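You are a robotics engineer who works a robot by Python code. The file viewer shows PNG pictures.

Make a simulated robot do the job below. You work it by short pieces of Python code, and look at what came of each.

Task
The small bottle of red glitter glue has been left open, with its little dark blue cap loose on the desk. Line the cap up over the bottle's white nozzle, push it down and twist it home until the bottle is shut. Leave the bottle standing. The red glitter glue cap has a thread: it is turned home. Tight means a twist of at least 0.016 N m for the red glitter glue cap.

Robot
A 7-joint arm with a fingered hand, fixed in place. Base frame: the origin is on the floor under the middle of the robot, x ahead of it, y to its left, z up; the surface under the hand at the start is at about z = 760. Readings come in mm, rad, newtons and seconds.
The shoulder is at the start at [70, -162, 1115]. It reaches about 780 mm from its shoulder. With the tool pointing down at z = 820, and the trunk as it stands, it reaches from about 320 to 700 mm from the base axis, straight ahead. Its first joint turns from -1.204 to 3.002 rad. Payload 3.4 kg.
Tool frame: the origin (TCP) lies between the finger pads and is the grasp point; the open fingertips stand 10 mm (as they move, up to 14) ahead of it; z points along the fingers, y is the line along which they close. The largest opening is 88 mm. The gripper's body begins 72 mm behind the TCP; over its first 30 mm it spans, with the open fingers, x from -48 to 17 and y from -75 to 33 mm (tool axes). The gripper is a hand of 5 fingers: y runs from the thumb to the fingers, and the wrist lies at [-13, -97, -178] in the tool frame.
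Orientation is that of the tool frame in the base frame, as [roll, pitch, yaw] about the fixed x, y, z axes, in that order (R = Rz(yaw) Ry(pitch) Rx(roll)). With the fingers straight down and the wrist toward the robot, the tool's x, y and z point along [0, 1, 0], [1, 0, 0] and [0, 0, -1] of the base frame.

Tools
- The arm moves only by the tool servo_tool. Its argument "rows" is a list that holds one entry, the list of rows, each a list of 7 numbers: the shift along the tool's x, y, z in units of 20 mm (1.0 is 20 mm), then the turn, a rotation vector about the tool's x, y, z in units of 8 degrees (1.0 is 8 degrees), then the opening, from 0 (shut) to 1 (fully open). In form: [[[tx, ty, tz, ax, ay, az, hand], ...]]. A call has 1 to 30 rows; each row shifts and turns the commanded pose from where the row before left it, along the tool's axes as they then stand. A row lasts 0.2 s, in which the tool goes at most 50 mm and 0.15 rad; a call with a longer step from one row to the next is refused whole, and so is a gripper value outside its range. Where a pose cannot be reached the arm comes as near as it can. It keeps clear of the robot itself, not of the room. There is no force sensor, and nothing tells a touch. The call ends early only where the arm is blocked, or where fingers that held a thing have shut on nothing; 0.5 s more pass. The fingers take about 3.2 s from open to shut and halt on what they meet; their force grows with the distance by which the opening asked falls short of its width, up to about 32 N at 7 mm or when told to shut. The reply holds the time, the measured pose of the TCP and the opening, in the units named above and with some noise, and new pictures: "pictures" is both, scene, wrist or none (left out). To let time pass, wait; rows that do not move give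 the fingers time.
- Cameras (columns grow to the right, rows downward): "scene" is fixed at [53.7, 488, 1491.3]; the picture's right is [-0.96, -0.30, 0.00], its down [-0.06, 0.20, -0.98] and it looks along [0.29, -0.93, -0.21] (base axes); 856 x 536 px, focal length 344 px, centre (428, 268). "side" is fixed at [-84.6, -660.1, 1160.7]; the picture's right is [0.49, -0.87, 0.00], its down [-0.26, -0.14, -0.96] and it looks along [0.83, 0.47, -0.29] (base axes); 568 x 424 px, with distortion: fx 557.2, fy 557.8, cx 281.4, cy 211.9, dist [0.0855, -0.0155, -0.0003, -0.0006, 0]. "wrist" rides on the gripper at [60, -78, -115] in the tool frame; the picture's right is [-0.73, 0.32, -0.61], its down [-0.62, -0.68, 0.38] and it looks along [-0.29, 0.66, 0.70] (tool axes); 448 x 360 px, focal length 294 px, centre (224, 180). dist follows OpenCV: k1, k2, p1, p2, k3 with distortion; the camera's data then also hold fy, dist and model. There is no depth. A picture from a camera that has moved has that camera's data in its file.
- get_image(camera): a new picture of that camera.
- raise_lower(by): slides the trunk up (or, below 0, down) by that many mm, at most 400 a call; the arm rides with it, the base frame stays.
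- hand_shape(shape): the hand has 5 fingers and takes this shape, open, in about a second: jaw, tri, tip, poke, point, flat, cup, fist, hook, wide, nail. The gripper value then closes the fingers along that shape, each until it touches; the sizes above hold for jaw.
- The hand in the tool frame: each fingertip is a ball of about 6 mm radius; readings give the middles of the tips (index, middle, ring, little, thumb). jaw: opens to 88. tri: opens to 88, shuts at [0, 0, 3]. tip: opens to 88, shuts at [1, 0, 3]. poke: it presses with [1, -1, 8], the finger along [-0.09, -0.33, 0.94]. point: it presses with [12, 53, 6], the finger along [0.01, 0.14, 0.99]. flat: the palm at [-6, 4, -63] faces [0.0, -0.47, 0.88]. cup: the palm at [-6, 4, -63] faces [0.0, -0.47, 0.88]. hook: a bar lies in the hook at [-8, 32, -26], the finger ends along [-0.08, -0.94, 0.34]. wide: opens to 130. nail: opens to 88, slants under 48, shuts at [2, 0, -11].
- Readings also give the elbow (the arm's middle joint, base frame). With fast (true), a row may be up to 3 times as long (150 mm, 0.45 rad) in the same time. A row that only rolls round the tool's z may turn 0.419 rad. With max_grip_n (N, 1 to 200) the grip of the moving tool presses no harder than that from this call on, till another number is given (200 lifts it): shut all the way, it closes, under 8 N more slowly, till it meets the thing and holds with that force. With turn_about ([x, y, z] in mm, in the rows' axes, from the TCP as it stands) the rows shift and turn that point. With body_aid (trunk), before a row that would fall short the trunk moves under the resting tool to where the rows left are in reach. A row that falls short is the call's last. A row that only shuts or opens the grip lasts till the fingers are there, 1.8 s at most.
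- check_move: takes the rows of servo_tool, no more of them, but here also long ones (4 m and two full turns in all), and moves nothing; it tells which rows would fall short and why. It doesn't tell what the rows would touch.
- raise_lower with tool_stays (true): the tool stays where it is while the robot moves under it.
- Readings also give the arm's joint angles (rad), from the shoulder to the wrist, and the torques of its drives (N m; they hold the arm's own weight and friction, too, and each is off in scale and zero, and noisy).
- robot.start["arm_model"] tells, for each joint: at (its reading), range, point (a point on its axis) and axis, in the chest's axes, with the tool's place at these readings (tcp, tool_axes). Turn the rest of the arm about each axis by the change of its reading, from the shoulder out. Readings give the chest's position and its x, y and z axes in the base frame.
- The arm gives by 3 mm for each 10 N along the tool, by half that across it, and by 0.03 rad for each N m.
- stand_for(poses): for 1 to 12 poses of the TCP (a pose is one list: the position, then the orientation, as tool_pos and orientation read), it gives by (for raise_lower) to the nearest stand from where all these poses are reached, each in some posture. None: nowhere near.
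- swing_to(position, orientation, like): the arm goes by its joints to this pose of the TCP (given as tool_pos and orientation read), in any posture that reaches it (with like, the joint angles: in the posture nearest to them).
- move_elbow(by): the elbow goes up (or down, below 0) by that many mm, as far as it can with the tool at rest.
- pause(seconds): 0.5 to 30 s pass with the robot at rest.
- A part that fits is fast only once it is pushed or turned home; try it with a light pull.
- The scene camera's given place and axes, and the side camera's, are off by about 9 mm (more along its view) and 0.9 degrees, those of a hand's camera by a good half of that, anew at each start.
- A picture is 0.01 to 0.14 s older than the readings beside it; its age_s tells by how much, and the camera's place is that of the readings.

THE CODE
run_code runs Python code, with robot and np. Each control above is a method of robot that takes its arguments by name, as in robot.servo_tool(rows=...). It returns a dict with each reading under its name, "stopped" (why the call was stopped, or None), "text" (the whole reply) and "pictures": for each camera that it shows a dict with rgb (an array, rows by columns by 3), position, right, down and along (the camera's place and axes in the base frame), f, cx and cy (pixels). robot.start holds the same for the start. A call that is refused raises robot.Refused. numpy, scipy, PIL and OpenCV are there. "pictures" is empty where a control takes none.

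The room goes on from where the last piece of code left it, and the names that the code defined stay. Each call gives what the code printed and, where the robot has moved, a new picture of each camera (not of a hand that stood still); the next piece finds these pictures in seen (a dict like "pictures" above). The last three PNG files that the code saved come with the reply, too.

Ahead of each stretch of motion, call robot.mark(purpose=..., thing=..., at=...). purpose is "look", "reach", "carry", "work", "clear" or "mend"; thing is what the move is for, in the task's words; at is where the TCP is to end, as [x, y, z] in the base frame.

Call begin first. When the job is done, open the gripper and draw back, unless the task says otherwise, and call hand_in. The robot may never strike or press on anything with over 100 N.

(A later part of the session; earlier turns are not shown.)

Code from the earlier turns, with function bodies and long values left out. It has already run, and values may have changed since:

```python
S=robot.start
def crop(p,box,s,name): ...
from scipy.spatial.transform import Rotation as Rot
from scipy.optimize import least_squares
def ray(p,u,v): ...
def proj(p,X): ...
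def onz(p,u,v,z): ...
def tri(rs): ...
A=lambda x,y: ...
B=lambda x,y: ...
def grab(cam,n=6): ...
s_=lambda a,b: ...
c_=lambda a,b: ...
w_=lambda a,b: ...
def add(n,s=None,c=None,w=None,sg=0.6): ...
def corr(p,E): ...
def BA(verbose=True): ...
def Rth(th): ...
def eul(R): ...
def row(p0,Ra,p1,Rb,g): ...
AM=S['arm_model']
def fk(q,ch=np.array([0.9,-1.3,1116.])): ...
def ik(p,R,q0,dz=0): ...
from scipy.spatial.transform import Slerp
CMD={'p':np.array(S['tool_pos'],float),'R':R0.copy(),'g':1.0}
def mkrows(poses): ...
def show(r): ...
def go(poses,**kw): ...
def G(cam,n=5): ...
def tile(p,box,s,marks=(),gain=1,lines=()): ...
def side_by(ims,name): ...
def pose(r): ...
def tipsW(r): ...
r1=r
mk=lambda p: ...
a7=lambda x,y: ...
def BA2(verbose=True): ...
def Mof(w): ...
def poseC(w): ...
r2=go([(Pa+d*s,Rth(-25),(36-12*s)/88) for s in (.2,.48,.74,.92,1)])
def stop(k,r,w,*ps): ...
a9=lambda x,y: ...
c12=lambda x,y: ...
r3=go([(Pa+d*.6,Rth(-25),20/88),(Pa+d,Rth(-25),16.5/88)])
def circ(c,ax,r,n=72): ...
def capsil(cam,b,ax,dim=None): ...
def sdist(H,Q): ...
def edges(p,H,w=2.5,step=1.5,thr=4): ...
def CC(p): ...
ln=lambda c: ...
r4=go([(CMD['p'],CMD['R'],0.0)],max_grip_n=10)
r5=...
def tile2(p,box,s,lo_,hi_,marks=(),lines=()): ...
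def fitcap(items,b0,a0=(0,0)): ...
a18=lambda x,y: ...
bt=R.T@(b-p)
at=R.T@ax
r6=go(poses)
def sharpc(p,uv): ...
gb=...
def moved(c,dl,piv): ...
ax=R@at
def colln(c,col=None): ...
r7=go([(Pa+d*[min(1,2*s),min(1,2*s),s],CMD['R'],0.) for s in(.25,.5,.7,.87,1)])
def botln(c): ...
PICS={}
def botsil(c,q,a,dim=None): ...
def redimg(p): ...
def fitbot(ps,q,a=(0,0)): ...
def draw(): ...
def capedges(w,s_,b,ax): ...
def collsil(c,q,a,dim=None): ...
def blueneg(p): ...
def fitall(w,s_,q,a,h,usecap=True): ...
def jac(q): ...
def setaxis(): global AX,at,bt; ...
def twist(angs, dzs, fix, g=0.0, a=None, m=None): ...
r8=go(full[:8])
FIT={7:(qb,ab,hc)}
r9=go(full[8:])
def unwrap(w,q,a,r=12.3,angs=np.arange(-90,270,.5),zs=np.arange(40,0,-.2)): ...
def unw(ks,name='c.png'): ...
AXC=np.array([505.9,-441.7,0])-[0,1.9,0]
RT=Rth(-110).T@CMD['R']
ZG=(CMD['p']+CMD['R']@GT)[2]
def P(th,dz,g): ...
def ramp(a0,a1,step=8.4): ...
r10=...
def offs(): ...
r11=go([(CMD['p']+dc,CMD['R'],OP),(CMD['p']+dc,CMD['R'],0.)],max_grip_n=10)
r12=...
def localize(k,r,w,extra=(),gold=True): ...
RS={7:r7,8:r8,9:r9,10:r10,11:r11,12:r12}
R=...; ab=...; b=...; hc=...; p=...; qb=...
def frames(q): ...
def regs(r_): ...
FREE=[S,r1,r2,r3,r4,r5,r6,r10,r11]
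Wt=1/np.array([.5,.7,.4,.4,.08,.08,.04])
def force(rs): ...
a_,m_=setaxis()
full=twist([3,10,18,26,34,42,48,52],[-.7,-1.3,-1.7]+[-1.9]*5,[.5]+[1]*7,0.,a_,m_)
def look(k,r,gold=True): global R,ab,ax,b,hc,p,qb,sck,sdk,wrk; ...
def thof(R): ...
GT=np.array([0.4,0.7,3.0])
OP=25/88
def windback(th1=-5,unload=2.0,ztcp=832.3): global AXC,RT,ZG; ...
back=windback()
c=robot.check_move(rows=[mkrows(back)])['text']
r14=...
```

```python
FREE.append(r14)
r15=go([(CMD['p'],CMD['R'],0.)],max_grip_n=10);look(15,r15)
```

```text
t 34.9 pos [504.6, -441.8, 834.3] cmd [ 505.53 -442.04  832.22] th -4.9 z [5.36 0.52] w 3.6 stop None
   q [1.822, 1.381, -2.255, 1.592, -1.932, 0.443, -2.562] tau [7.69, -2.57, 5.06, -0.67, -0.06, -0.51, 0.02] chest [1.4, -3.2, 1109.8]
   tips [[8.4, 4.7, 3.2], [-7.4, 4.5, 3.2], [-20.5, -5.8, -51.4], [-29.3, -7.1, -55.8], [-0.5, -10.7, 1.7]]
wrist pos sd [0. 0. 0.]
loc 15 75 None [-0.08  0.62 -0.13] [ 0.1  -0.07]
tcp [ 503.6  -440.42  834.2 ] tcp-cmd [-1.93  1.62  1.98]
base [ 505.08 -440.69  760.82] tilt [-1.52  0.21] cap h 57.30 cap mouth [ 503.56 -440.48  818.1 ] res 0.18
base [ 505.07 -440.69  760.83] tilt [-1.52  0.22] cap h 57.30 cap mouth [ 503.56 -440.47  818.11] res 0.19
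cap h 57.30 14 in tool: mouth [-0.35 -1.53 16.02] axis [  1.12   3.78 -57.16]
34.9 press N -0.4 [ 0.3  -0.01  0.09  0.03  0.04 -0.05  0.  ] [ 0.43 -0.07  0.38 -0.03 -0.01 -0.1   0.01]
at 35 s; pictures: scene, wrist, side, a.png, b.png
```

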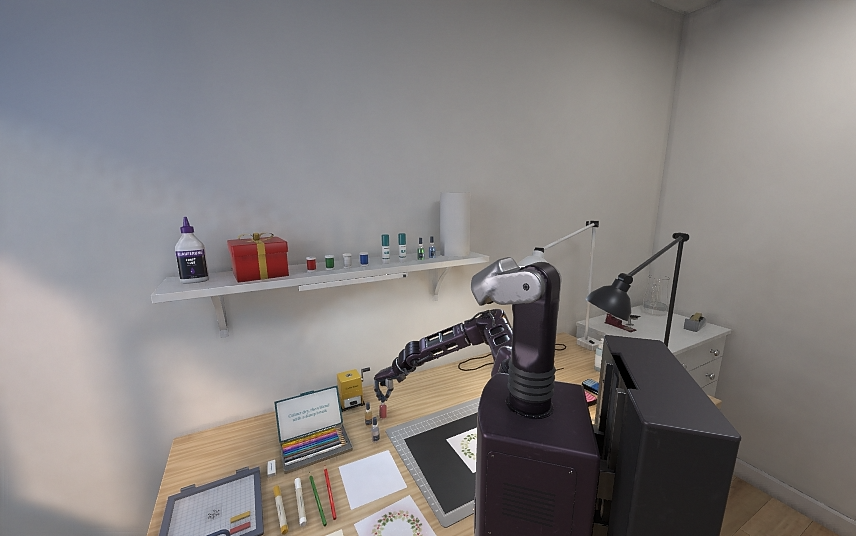

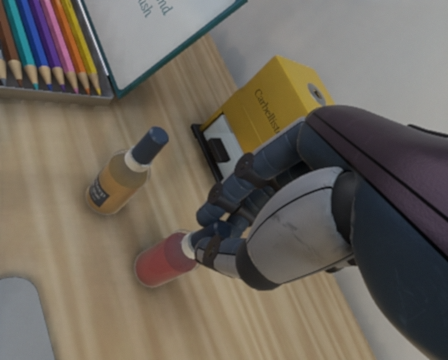

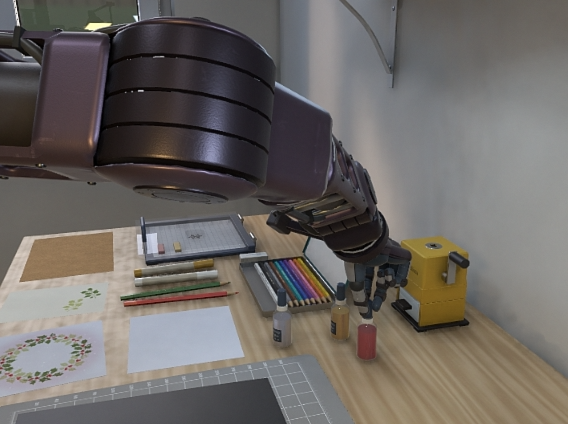

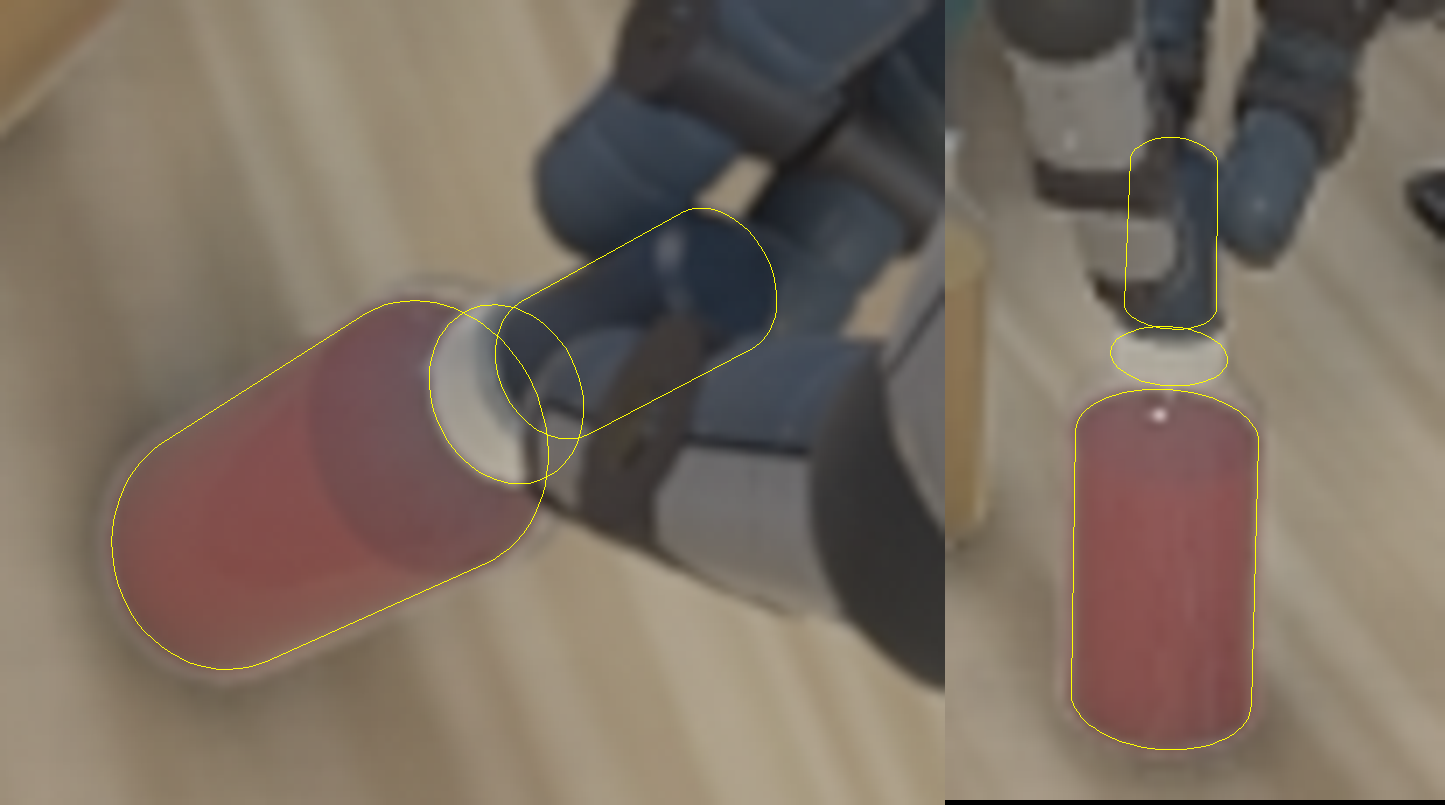

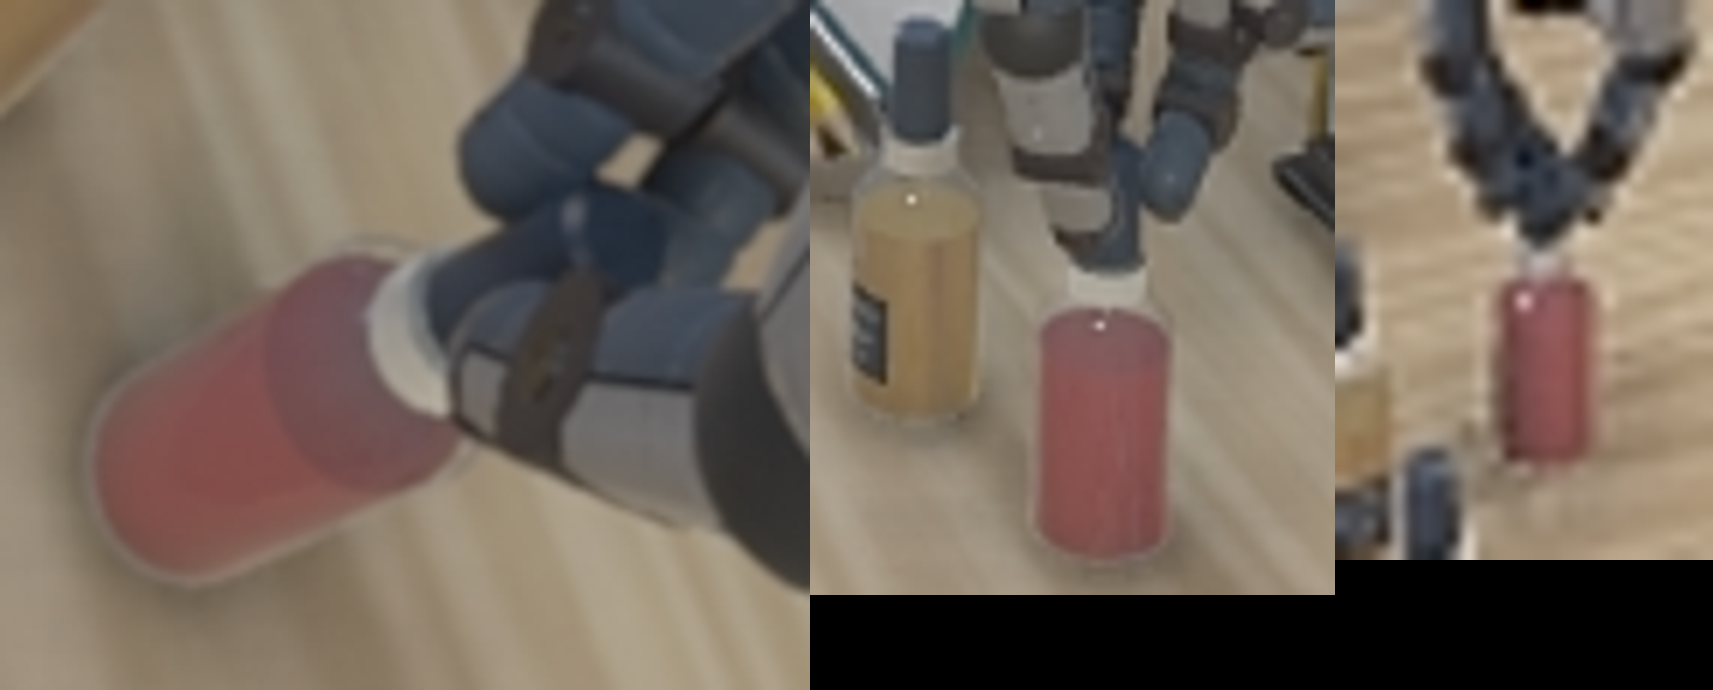

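```python
BIASA=np.radians([0,.15,0]);BIASQ=np.array([.1,-.1,.1])
a_,m_=setaxis()
angs=[0,1,4,10,18,26,34,42,50,55]
full=twist(angs,[-1.3,-2.7,-3.9,-4.6]+[-4.8]*6,[.5,.9]+[1]*8,0.,a_,m_)
full=[(q+np.array([-.2,-1.1,0])*min(1,an/40),Rb,g) for (q,Rb,g),an in zip(full,angs)]
c=robot.check_move(rows=[mkrows(full)])['text'];print(c)
robot.mark(purpose='work',thing='dark blue cap: twist it home',at=[float(v) for v in full[-1][0]])
if c.startswith('every row'):
    r16=go(full);look(16,r16);unw([12,13,16])
```

```text
every row is in reach
fingertips at the last pose, as now bent (base frame): [[516.0, -444.0, 826.0], [502.0, -451.0, 826.0], [484.0, -445.0, 879.0], [474.0, -449.0, 885.0], [501.0, -434.0, 826.0]]
t 37.5 pos [504.8, -440.6, 832.7] cmd [ 506.99 -443.7   827.41] th -60.0 z [ 2.75 -2.81] w 3.0 stop None
   q [1.672, 1.175, -2.087, 1.658, -2.34, 1.211, -1.307] tau [6.68, -0.7, 2.76, -0.43, 0.07, 0.08, -0.04] chest [-1.1, -2.3, 1110.5]
   tips [[7.5, 3.9, 4.7], [-7.4, 4.5, 3.2], [-20.6, -4.0, -54.9], [-31.2, -4.4, -59.2], [0.0, -9.9, 3.0]]
wrist pos sd [0. 0. 0.]
loc 16 90 None [ 0.36 -0.27  0.18] [ 0.2  -0.03]
tcp [ 504.86 -440.25  832.25] tcp-cmd [-2.13  3.45  4.85]
base [ 504.76 -440.58  760.51] tilt [-0.1   0.04] cap h 57.30 cap mouth [ 504.66 -440.54  817.81] res 0.17
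base [ 504.75 -440.59  760.5 ] tilt [-0.08  0.06] cap h 57.30 cap mouth [ 504.67 -440.53  817.8 ] res 0.17
cap h 56.69 8 in tool: mouth [-0.55 -0.88 15.03] axis [  0.92   3.78 -57.17]
37.5 press N 5.8 [-2.61  0.05 -1.85  0.28  0.56 -0.01 -0.06] [ 0.44 -0.03  0.29 -0.06 -0.1   0.02  0.01]
at 38 s; pictures: scene, wrist, side, a.png, b.png, c.png
```

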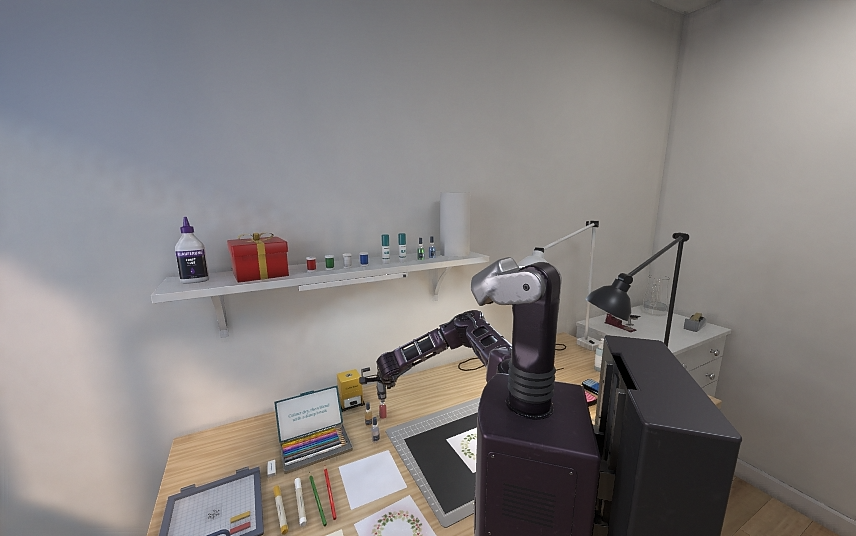

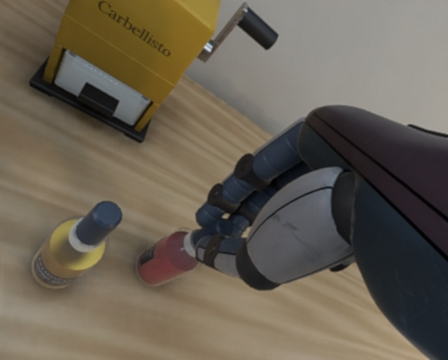

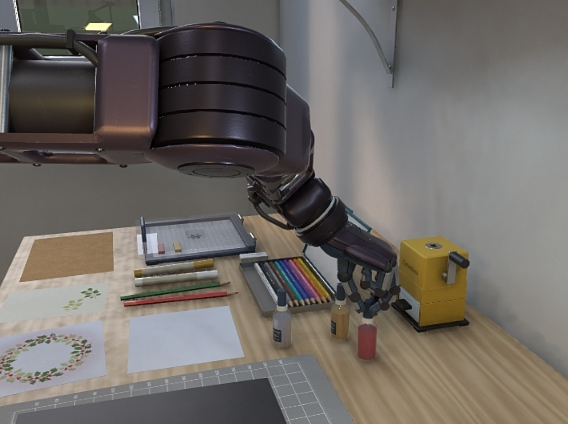

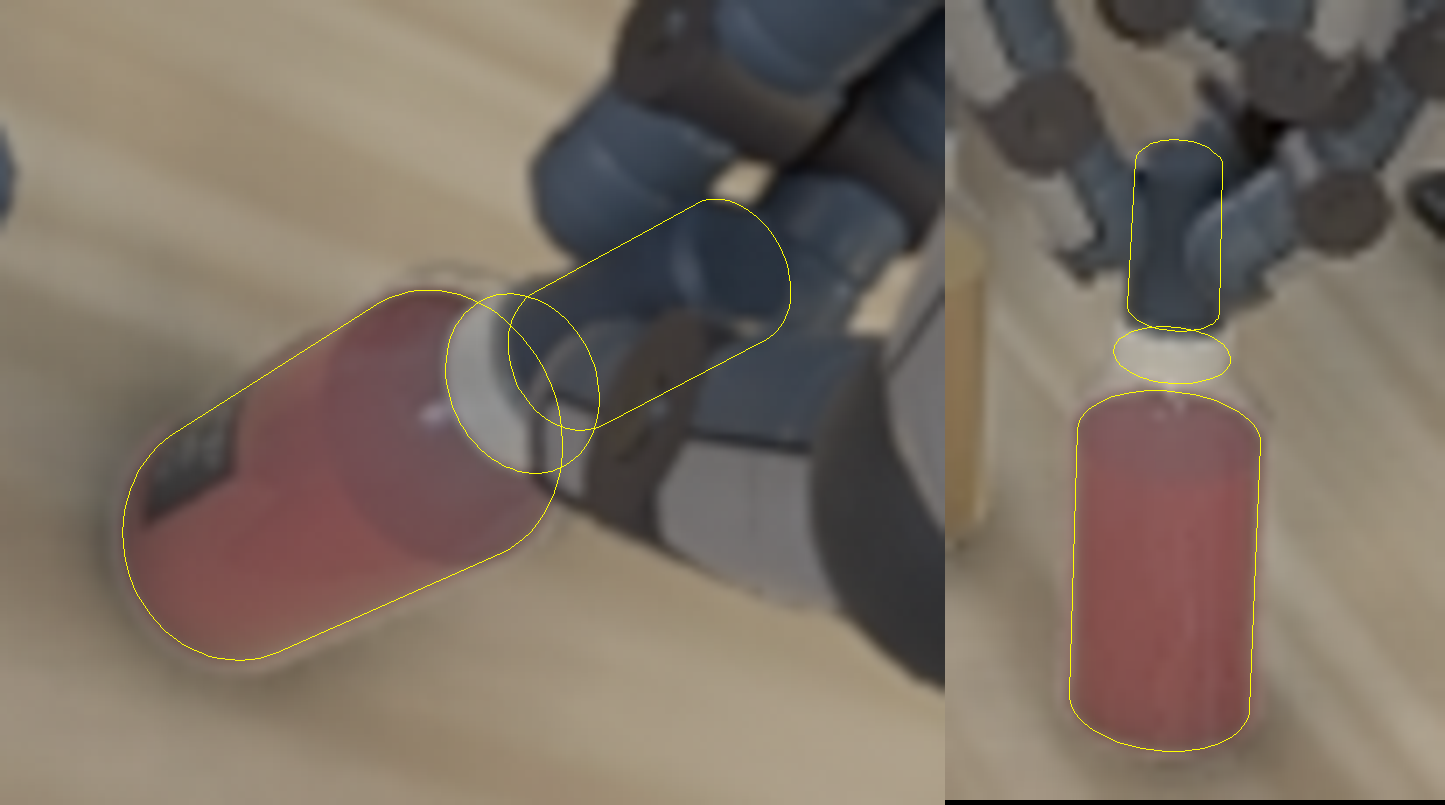

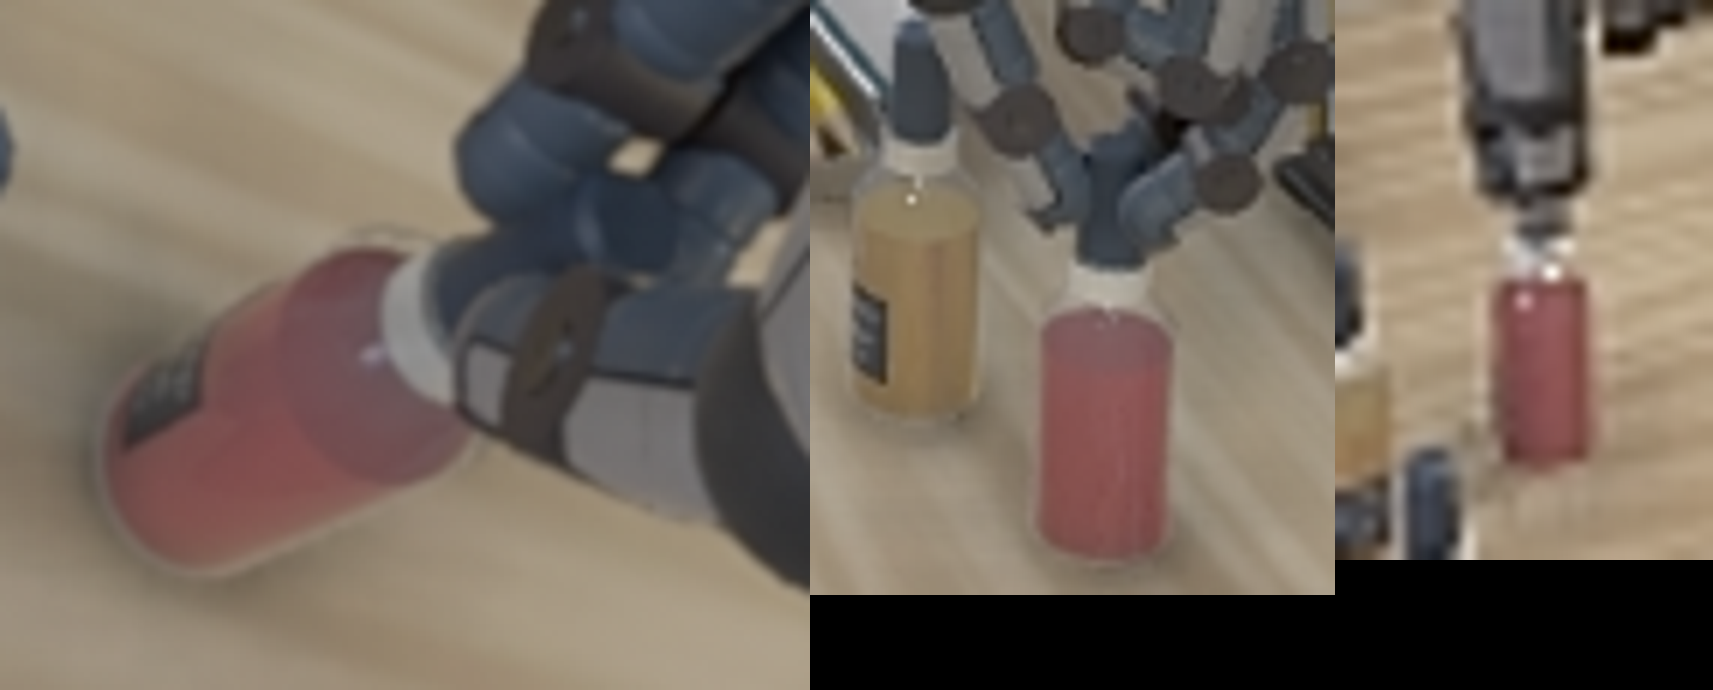

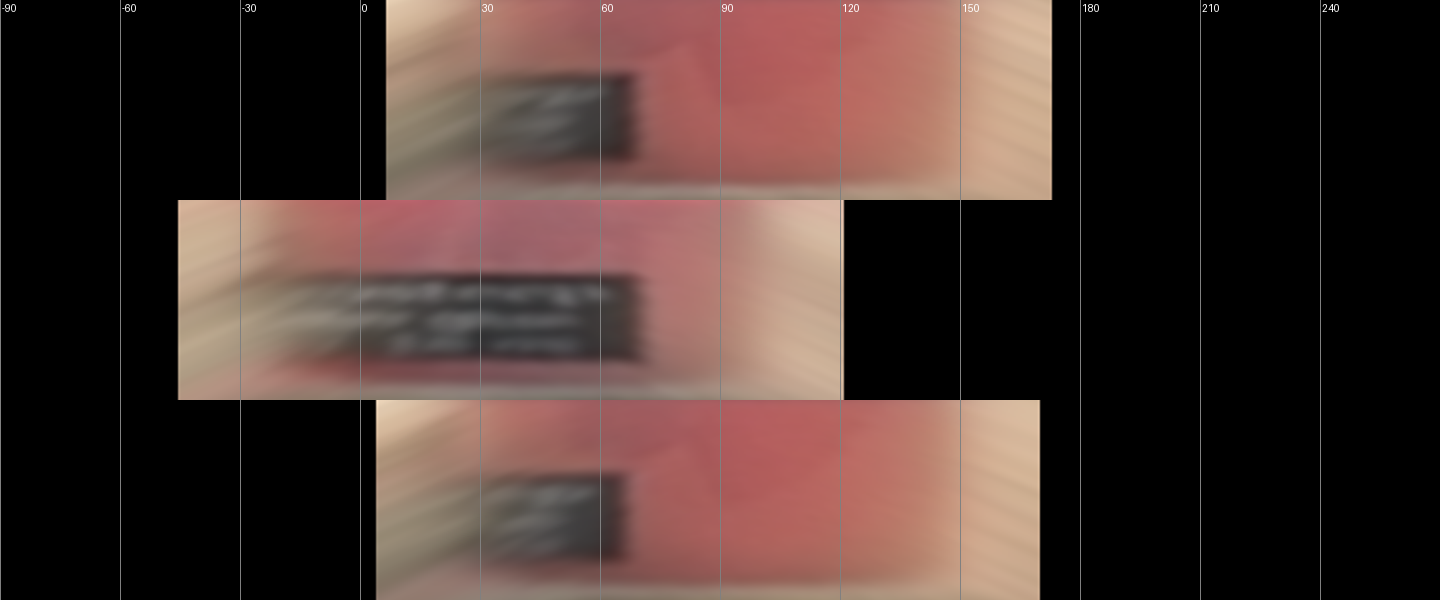

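```python
def spin(angs,dzs,dxy=(0,0)):
    Ra=CMD['R'].copy();ma=CMD['p']+Ra@bt;out=[]
    for an,dz in zip(angs,dzs):
        Rb=Rot.from_euler('z',-an,degrees=True).as_matrix()@Ra;out.append((ma+np.r_[np.array(dxy)*an/angs[-1],dz]-Rb@bt,Rb,0.))
    return out
setaxis()
r17=go(spin([3,9,16,23,27],[-.3,-.6,-.8,-.9,-1],(-.3,0)));look(17,r17);unw([13,16,17])
```

```text
t 39.0 pos [504.7, -441.1, 832.2] cmd [ 506.77 -443.83  826.41] th -87.0 z [ 1.34 -3.69] w 3.3 stop None
   q [1.705, 0.983, -2.185, 1.475, -2.105, 1.417, -0.96] tau [8.83, -0.11, 2.13, -0.99, 0.18, 0.1, -0.04] chest [0.4, -2.0, 1113.6]
   tips [[7.5, 4.4, 2.7], [-7.4, 4.5, 3.2], [-20.6, -4.0, -54.9], [-31.2, -4.4, -59.2], [0.0, -9.9, 3.0]]
wrist pos sd [0. 0. 0.]
loc 17 94 None [-0.02 -0.03  0.01] [0.19 0.6 ]
tcp [ 505.02 -440.9   831.24] tcp-cmd [-1.75  2.93  4.83]
base [ 505.05 -440.39  760.2 ] tilt [-0.21 -0.28] cap h 57.30 cap mouth [ 504.83 -440.66  817.5 ] res 0.19
base [ 505.05 -440.39  760.2 ] tilt [-0.21 -0.27] cap h 57.30 cap mouth [ 504.84 -440.66  817.5 ] res 0.2
cap h 56.69 10 in tool: mouth [-0.47 -1.21 14.3 ] axis [  0.96   4.09 -57.15]
39.0 press N 5.9 [-2.07  0.83 -1.89  0.22  0.64 -0.16 -0.06] [ 0.44 -0.04  0.21 -0.09 -0.09  0.05  0.01]
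at 39 s; pictures: scene, wrist, side, a.png, b.png, c.png
```

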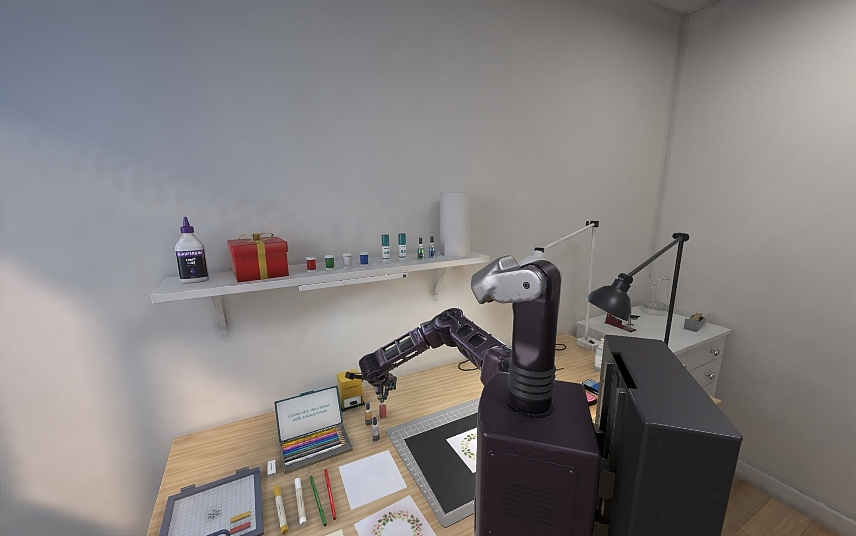

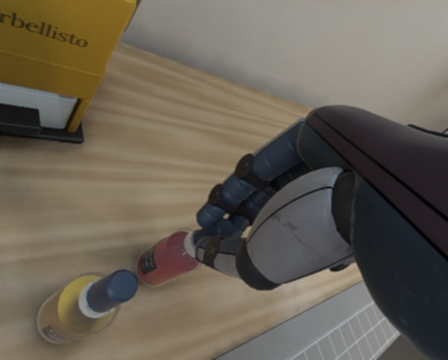

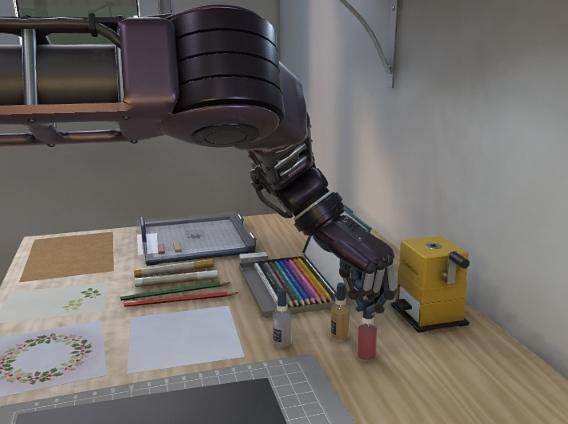

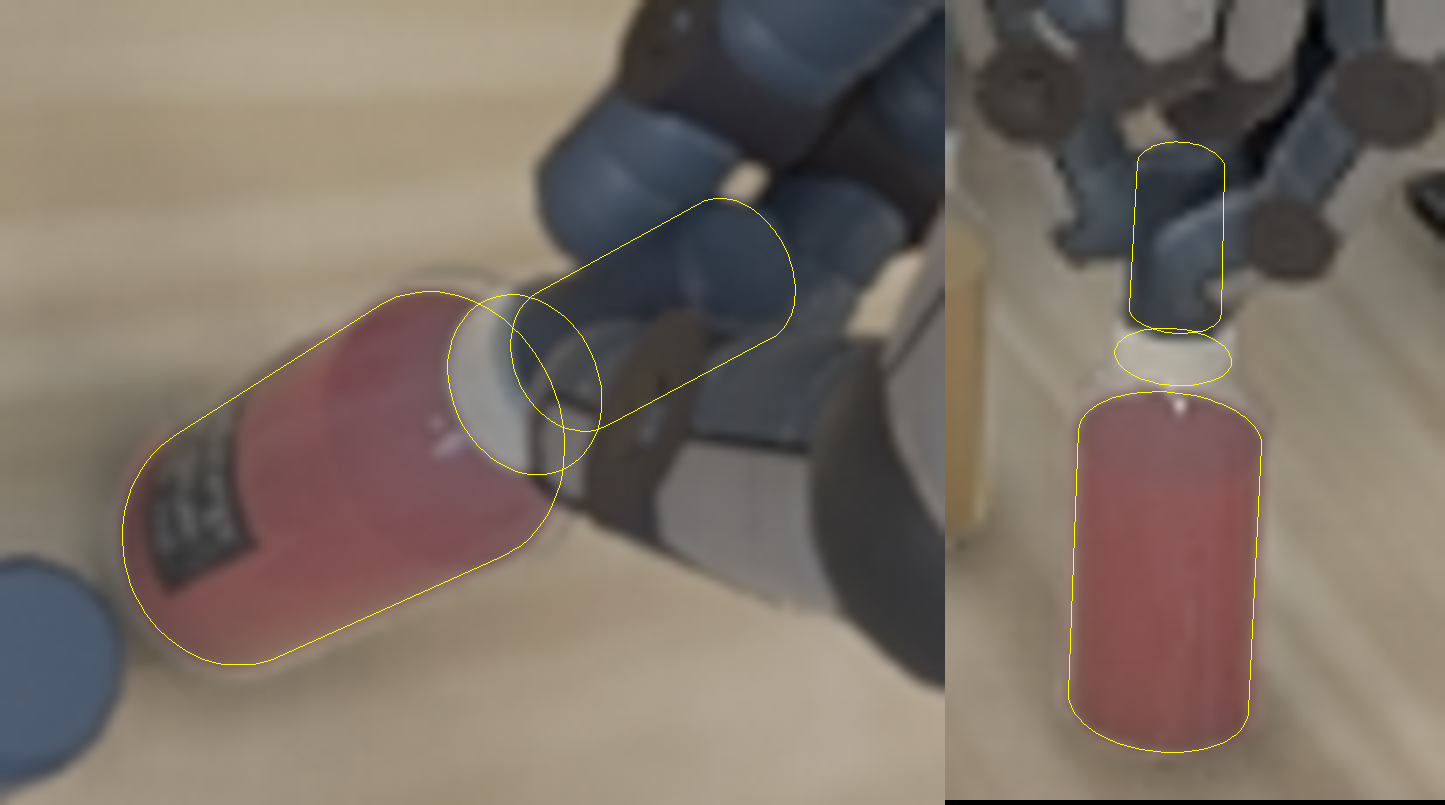

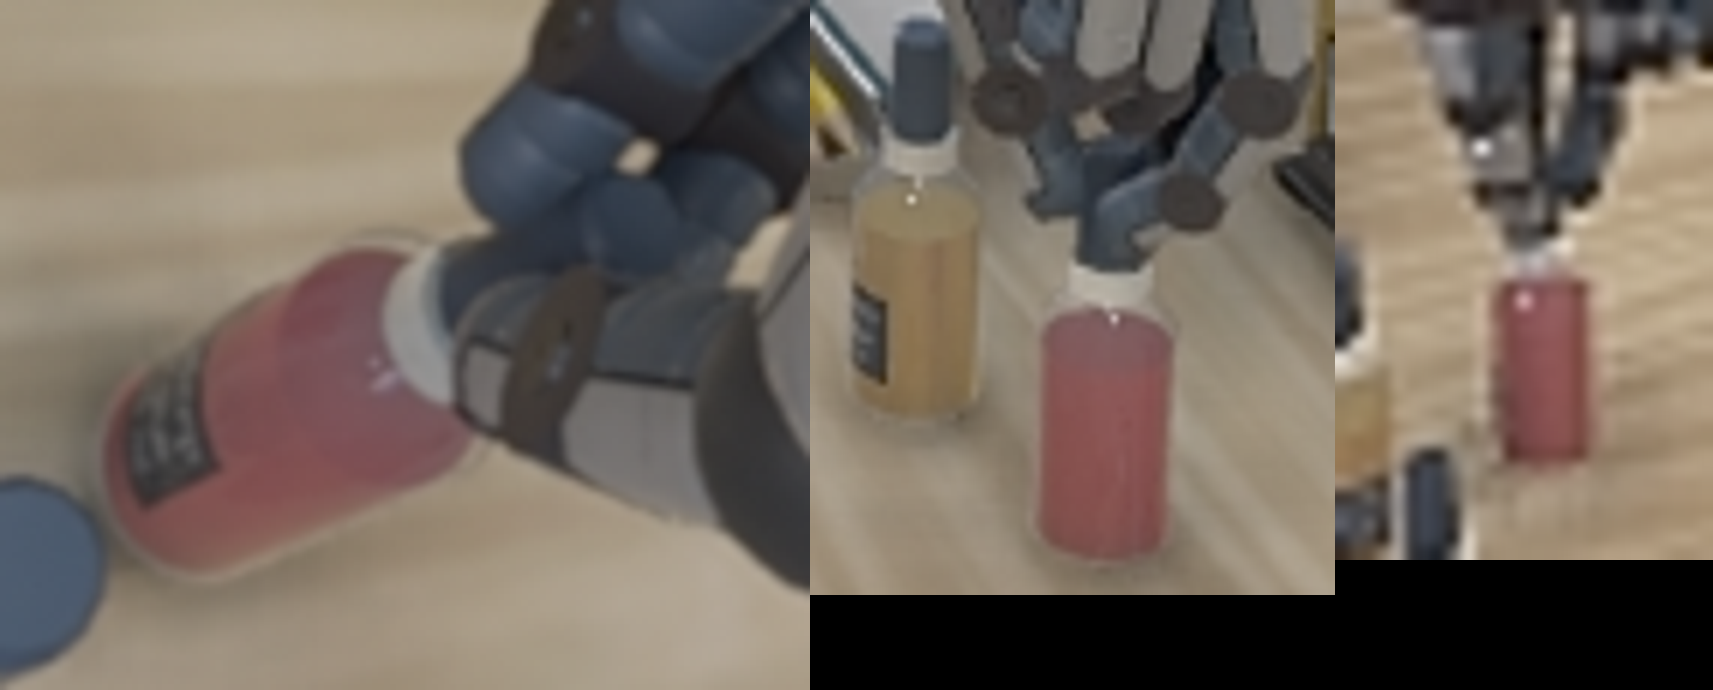

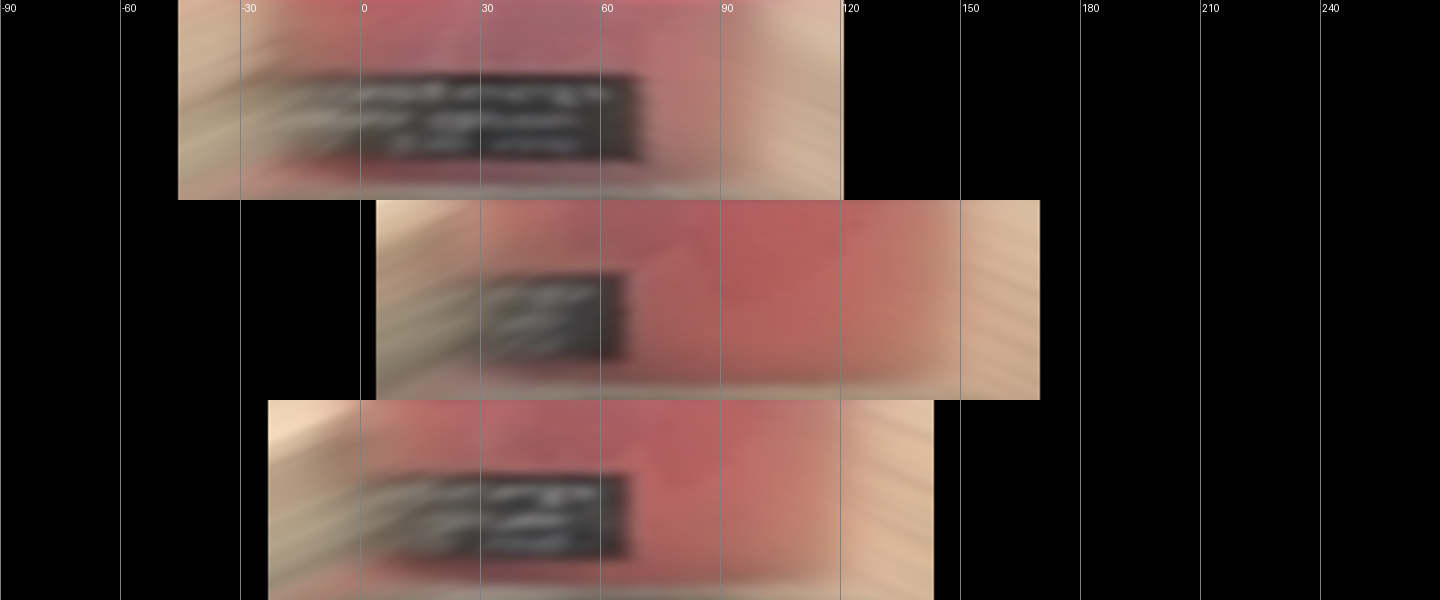

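```python
full=spin([3,9,16,23,27],[-.1,-.2,-.3,-.4,-.5],(-.4,0))
c=robot.check_move(rows=[mkrows(full)])['text'];print(c)
if c.startswith('every row'):
    r18=go(full);look(18,r18);unw([13,17,18])
```

```text
every row is in reach
fingertips at the last pose, as now bent (base frame): [[510.0, -451.0, 825.0], [496.0, -445.0, 825.0], [489.0, -427.0, 882.0], [480.0, -423.0, 886.0], [510.0, -434.0, 825.0]]
t 40.3 pos [504.5, -441.9, 829.2] cmd [ 506.39 -443.98  825.91] th -113.9 z [-0.41 -4.05] w 3.3 stop None
   q [1.782, 0.724, -2.496, 1.164, -1.616, 1.426, -0.73] tau [8.8, -0.89, 1.52, -1.67, 0.28, -0.01, 0.02] chest [0.4, -1.7, 1113.2]
   tips [[7.5, 4.4, 2.7], [-7.4, 4.5, 3.2], [-20.6, -4.0, -54.9], [-31.2, -4.4, -59.2], [0.0, -9.9, 3.0]]
wrist pos sd [0. 0. 0.]
loc 18 64 None [-0.47 -0.48  0.2 ] [ 0.07 -0.14]
tcp [ 503.99 -441.39  829.29] tcp-cmd [-2.4   2.59  3.38]
base [ 504.73 -440.34  760.16] tilt [0.   0.11] cap h 57.30 cap mouth [ 504.73 -440.23  817.46] res 0.24
base [ 504.73 -440.34  760.15] tilt [0.   0.12] cap h 57.30 cap mouth [ 504.73 -440.22  817.45] res 0.2
cap h 56.48 12 in tool: mouth [-0.07 -2.21 12.54] axis [  1.22   3.71 -57.17]
40.3 press N 7.2 [-3.81  0.46 -1.05  0.68  0.67 -0.36  0.  ] [ 0.44 -0.06  0.08 -0.15 -0.08  0.07  0.01]
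at 40 s; pictures: scene, wrist, side, a.png, b.png, c.png
```

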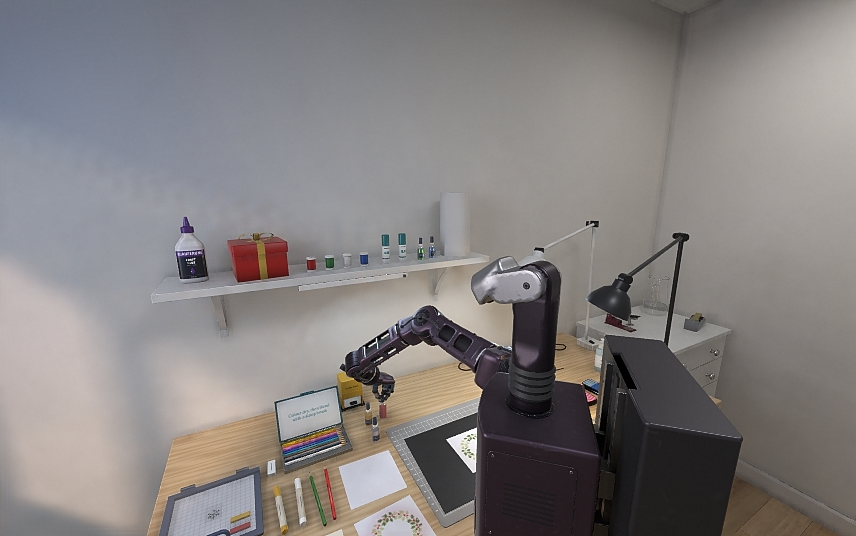

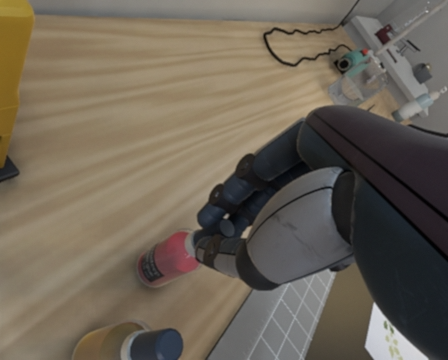

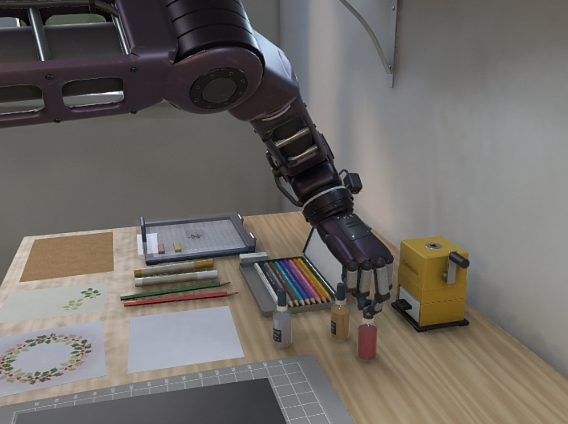

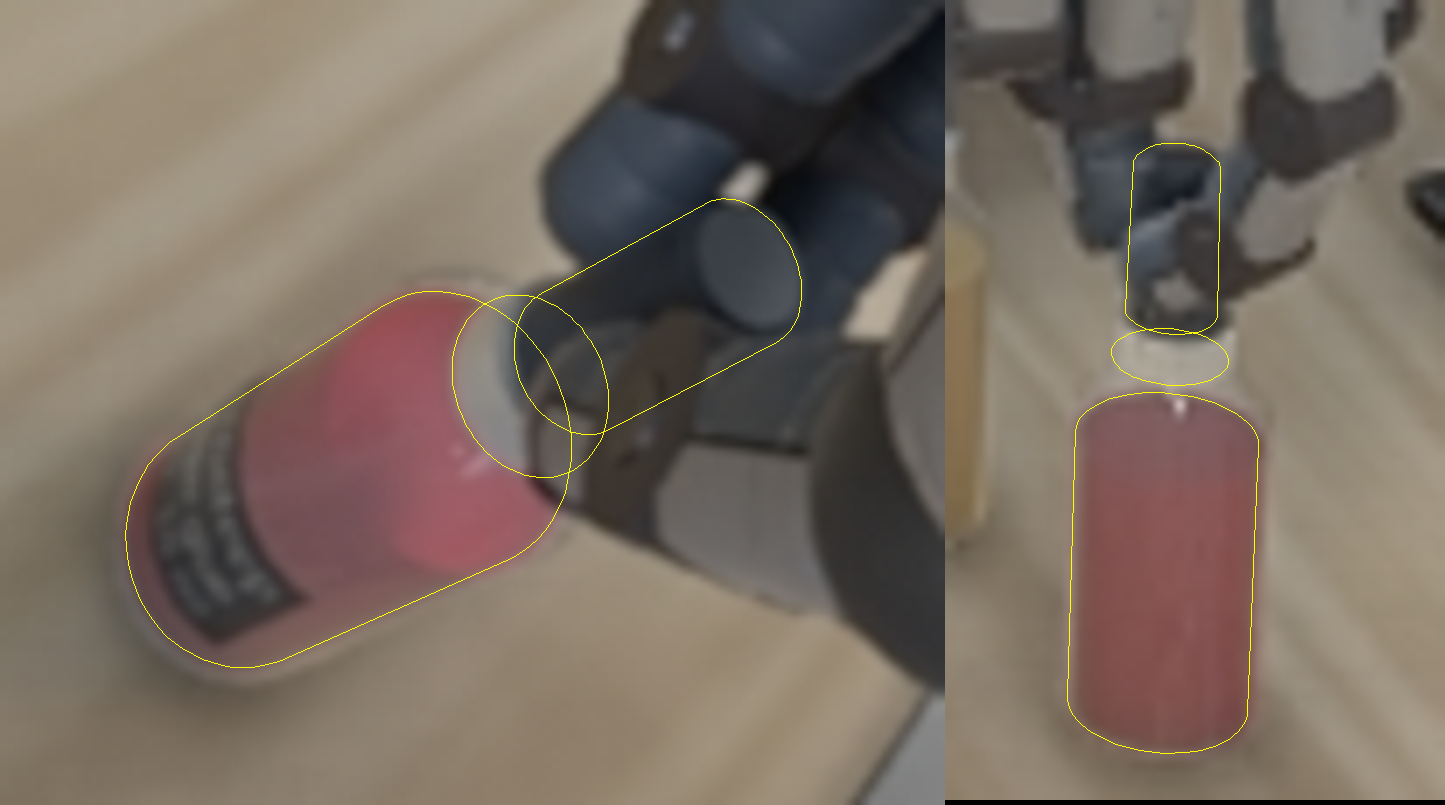

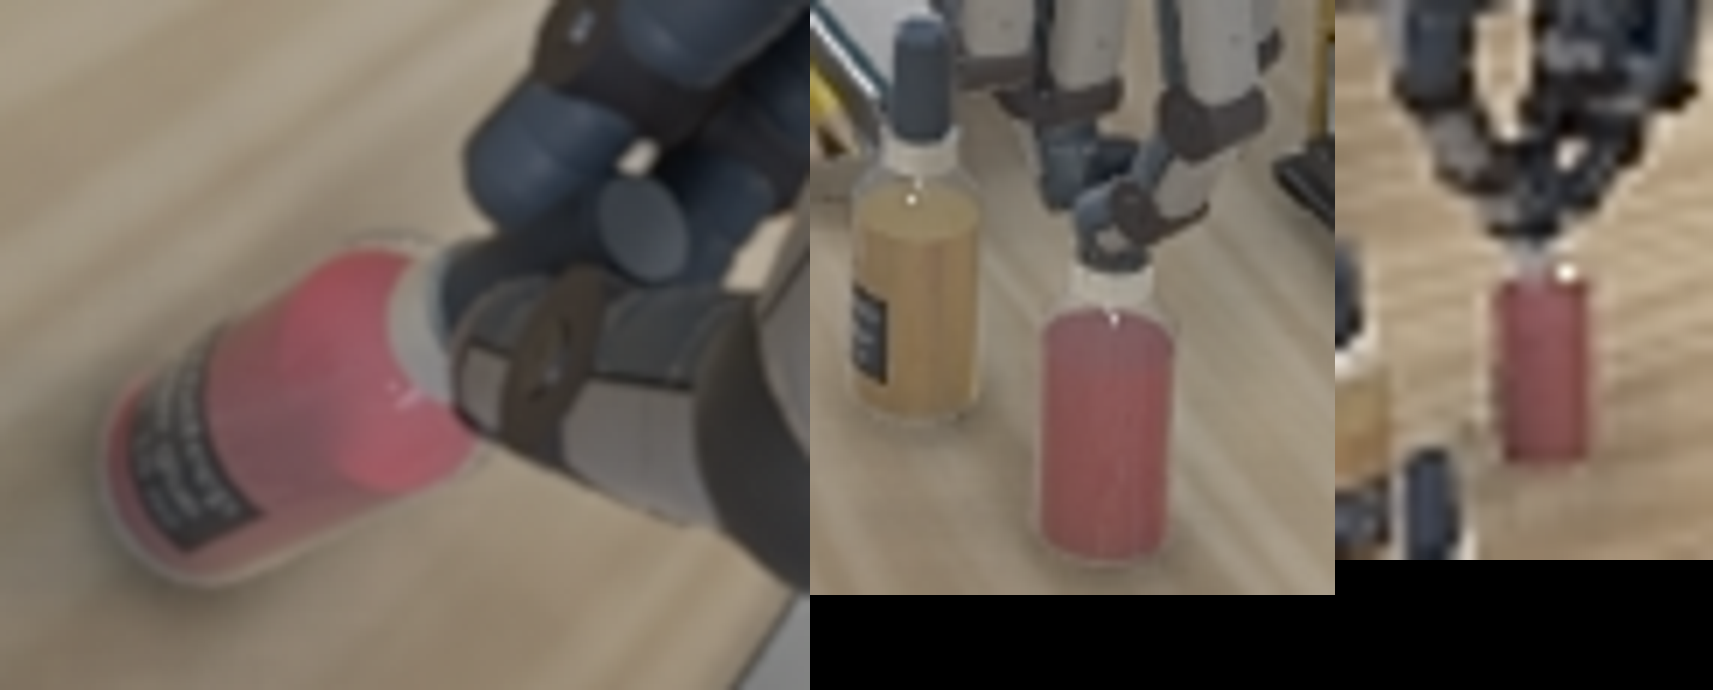

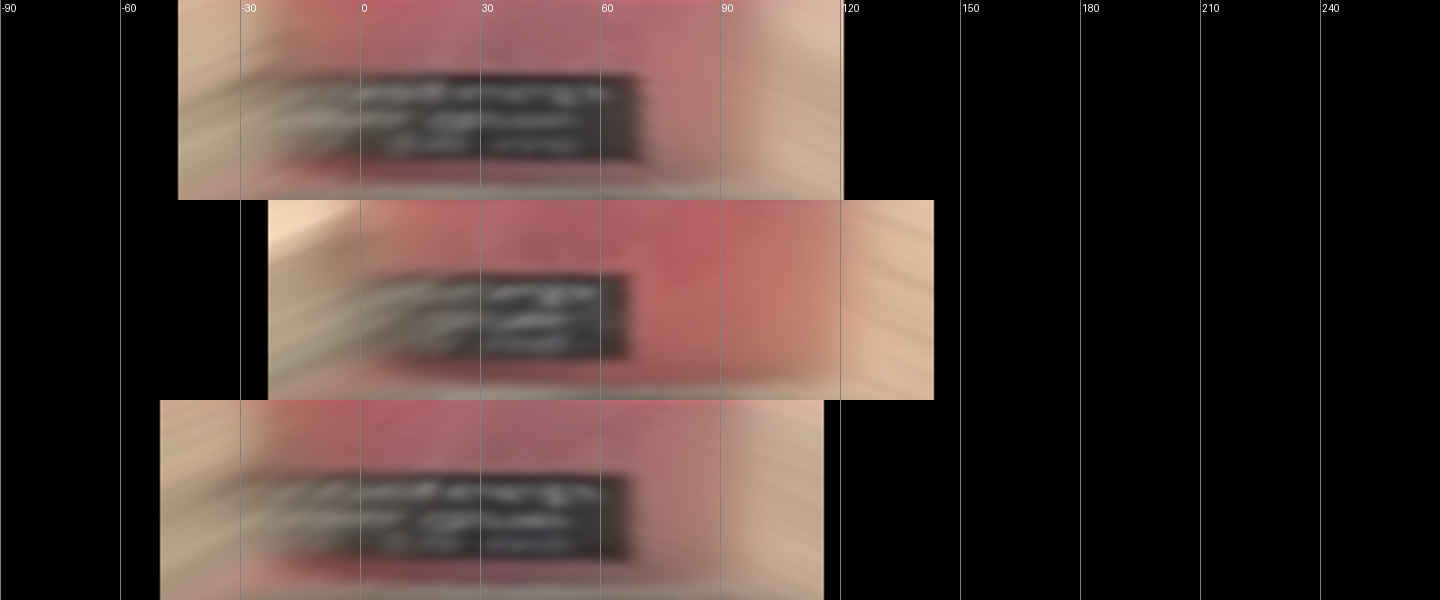

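```python
GT=np.array([0.2,0.2,3.0])
back=windback(-15,3.0,832.3)
c=robot.check_move(rows=[mkrows(back)])['text'];print(c)
if c.startswith('every row'):
    robot.mark(purpose='reach',thing='dark blue cap: new grip for the next twist',at=[float(v) for v in back[-1][0]])
    r19=go(back);look(19,r19);dc=offs();fitall(wrk,sdk,qb,ab,hc)
    def capgap(w,q):
        # cap height over the collar, both fitted in the same wrist picture
        c=CC(w);a=np.array([0,0,1.]);x=np.r_[q[:2],56.8]
        for wd in(3,2):
            q=np.r_[x[:2],760.2];e3=edges(blueneg(w),collsil(c,q,a),w=wd,thr=8);e4=edges(w,capsil(c,q+a*x[2],a),w=wd,thr=8)
            u=proj(c,q+a*70)-proj(c,q+a*50);u/=np.linalg.norm(u);e3=e3[(e3-proj(c,q+a*50))@u<0]
            x=least_squares(lambda x:np.r_[sdist(collsil(c,np.r_[x[:2],760.2],a),e3),sdist(capsil(c,np.r_[x[:2],760.2+x[2]],a),e4)],x,loss='soft_l1',f_scale=.3).x
        return x
    for k in(10,14,19):print(k,'red',capgap(PICS[k][1],FIT[k][0]),'gold',capgap(PICS[k][1],gb))
```

```text
every row is in reach
fingertips at the last pose, as now bent (base frame): [[512.0, -436.0, 832.0], [508.0, -451.0, 831.0], [490.0, -461.0, 888.0], [488.0, -470.0, 892.0], [495.0, -439.0, 831.0]]
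t 44.5 pos [504.2, -440.9, 835.2] cmd [ 505.71 -442.71  832.27] th -15.0 z [ 5.23 -0.51] w 24.9 stop None
   q [1.747, 1.379, -2.159, 1.658, -2.22, 0.585, -2.161] tau [7.88, -1.97, 4.85, -0.77, -0.08, -0.25, -0.06] chest [0.4, -3.8, 1109.6]
   tips [[7.0, 18.3, 3.8], [-7.8, 17.9, 3.3], [-21.1, -5.6, -47.5], [-30.8, -7.7, -52.0], [0.2, -18.4, 2.7]]
wrist pos sd [0. 0. 0.]
loc 19 77 [294.52  70.94] [ 0.34 -0.12  0.18] [0.09 0.79]
tcp [ 504.47 -440.3   834.35] tcp-cmd [-1.24  2.41  2.08]
base [ 505.51 -440.97  760.46] tilt [0.11 0.3 ] cap h 57.30 cap mouth [ 505.63 -440.67  817.76] res 0.13
base [ 505.52 -440.97  760.45] tilt [0.11 0.3 ] cap h 57.30 cap mouth [ 505.63 -440.67  817.75] res 0.12
cap h 56.59 13 in tool: mouth [-0.33 -0.36 17.35] axis [  1.21   5.22 -57.05]
44.5 press N 0.6 [ 0.44 -0.27 -0.16 -0.2   0.15  0.07 -0.08] [ 0.43 -0.05  0.37 -0.03 -0.04 -0.07  0.01]
grip pt in tool [-0.03  0.95  3.  ] shift [ 0.66 -0.42  0.  ]
base [ 505.5  -440.98  760.45] tilt [0.18 0.36] cap h 56.58 cap mouth [ 505.68 -440.62  817.02] res 0.12
10 red [ 505.78 -441.91   57.84] gold [ 532.73 -391.37   56.48]
14 red [ 505.51 -439.88   57.35] gold [ 532.96 -391.39   56.61]
19 red [ 505.8  -440.79   56.56] gold [ 533.3  -391.43   56.43]
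at 45 s; pictures: scene, wrist, side, a.png, b.png
```

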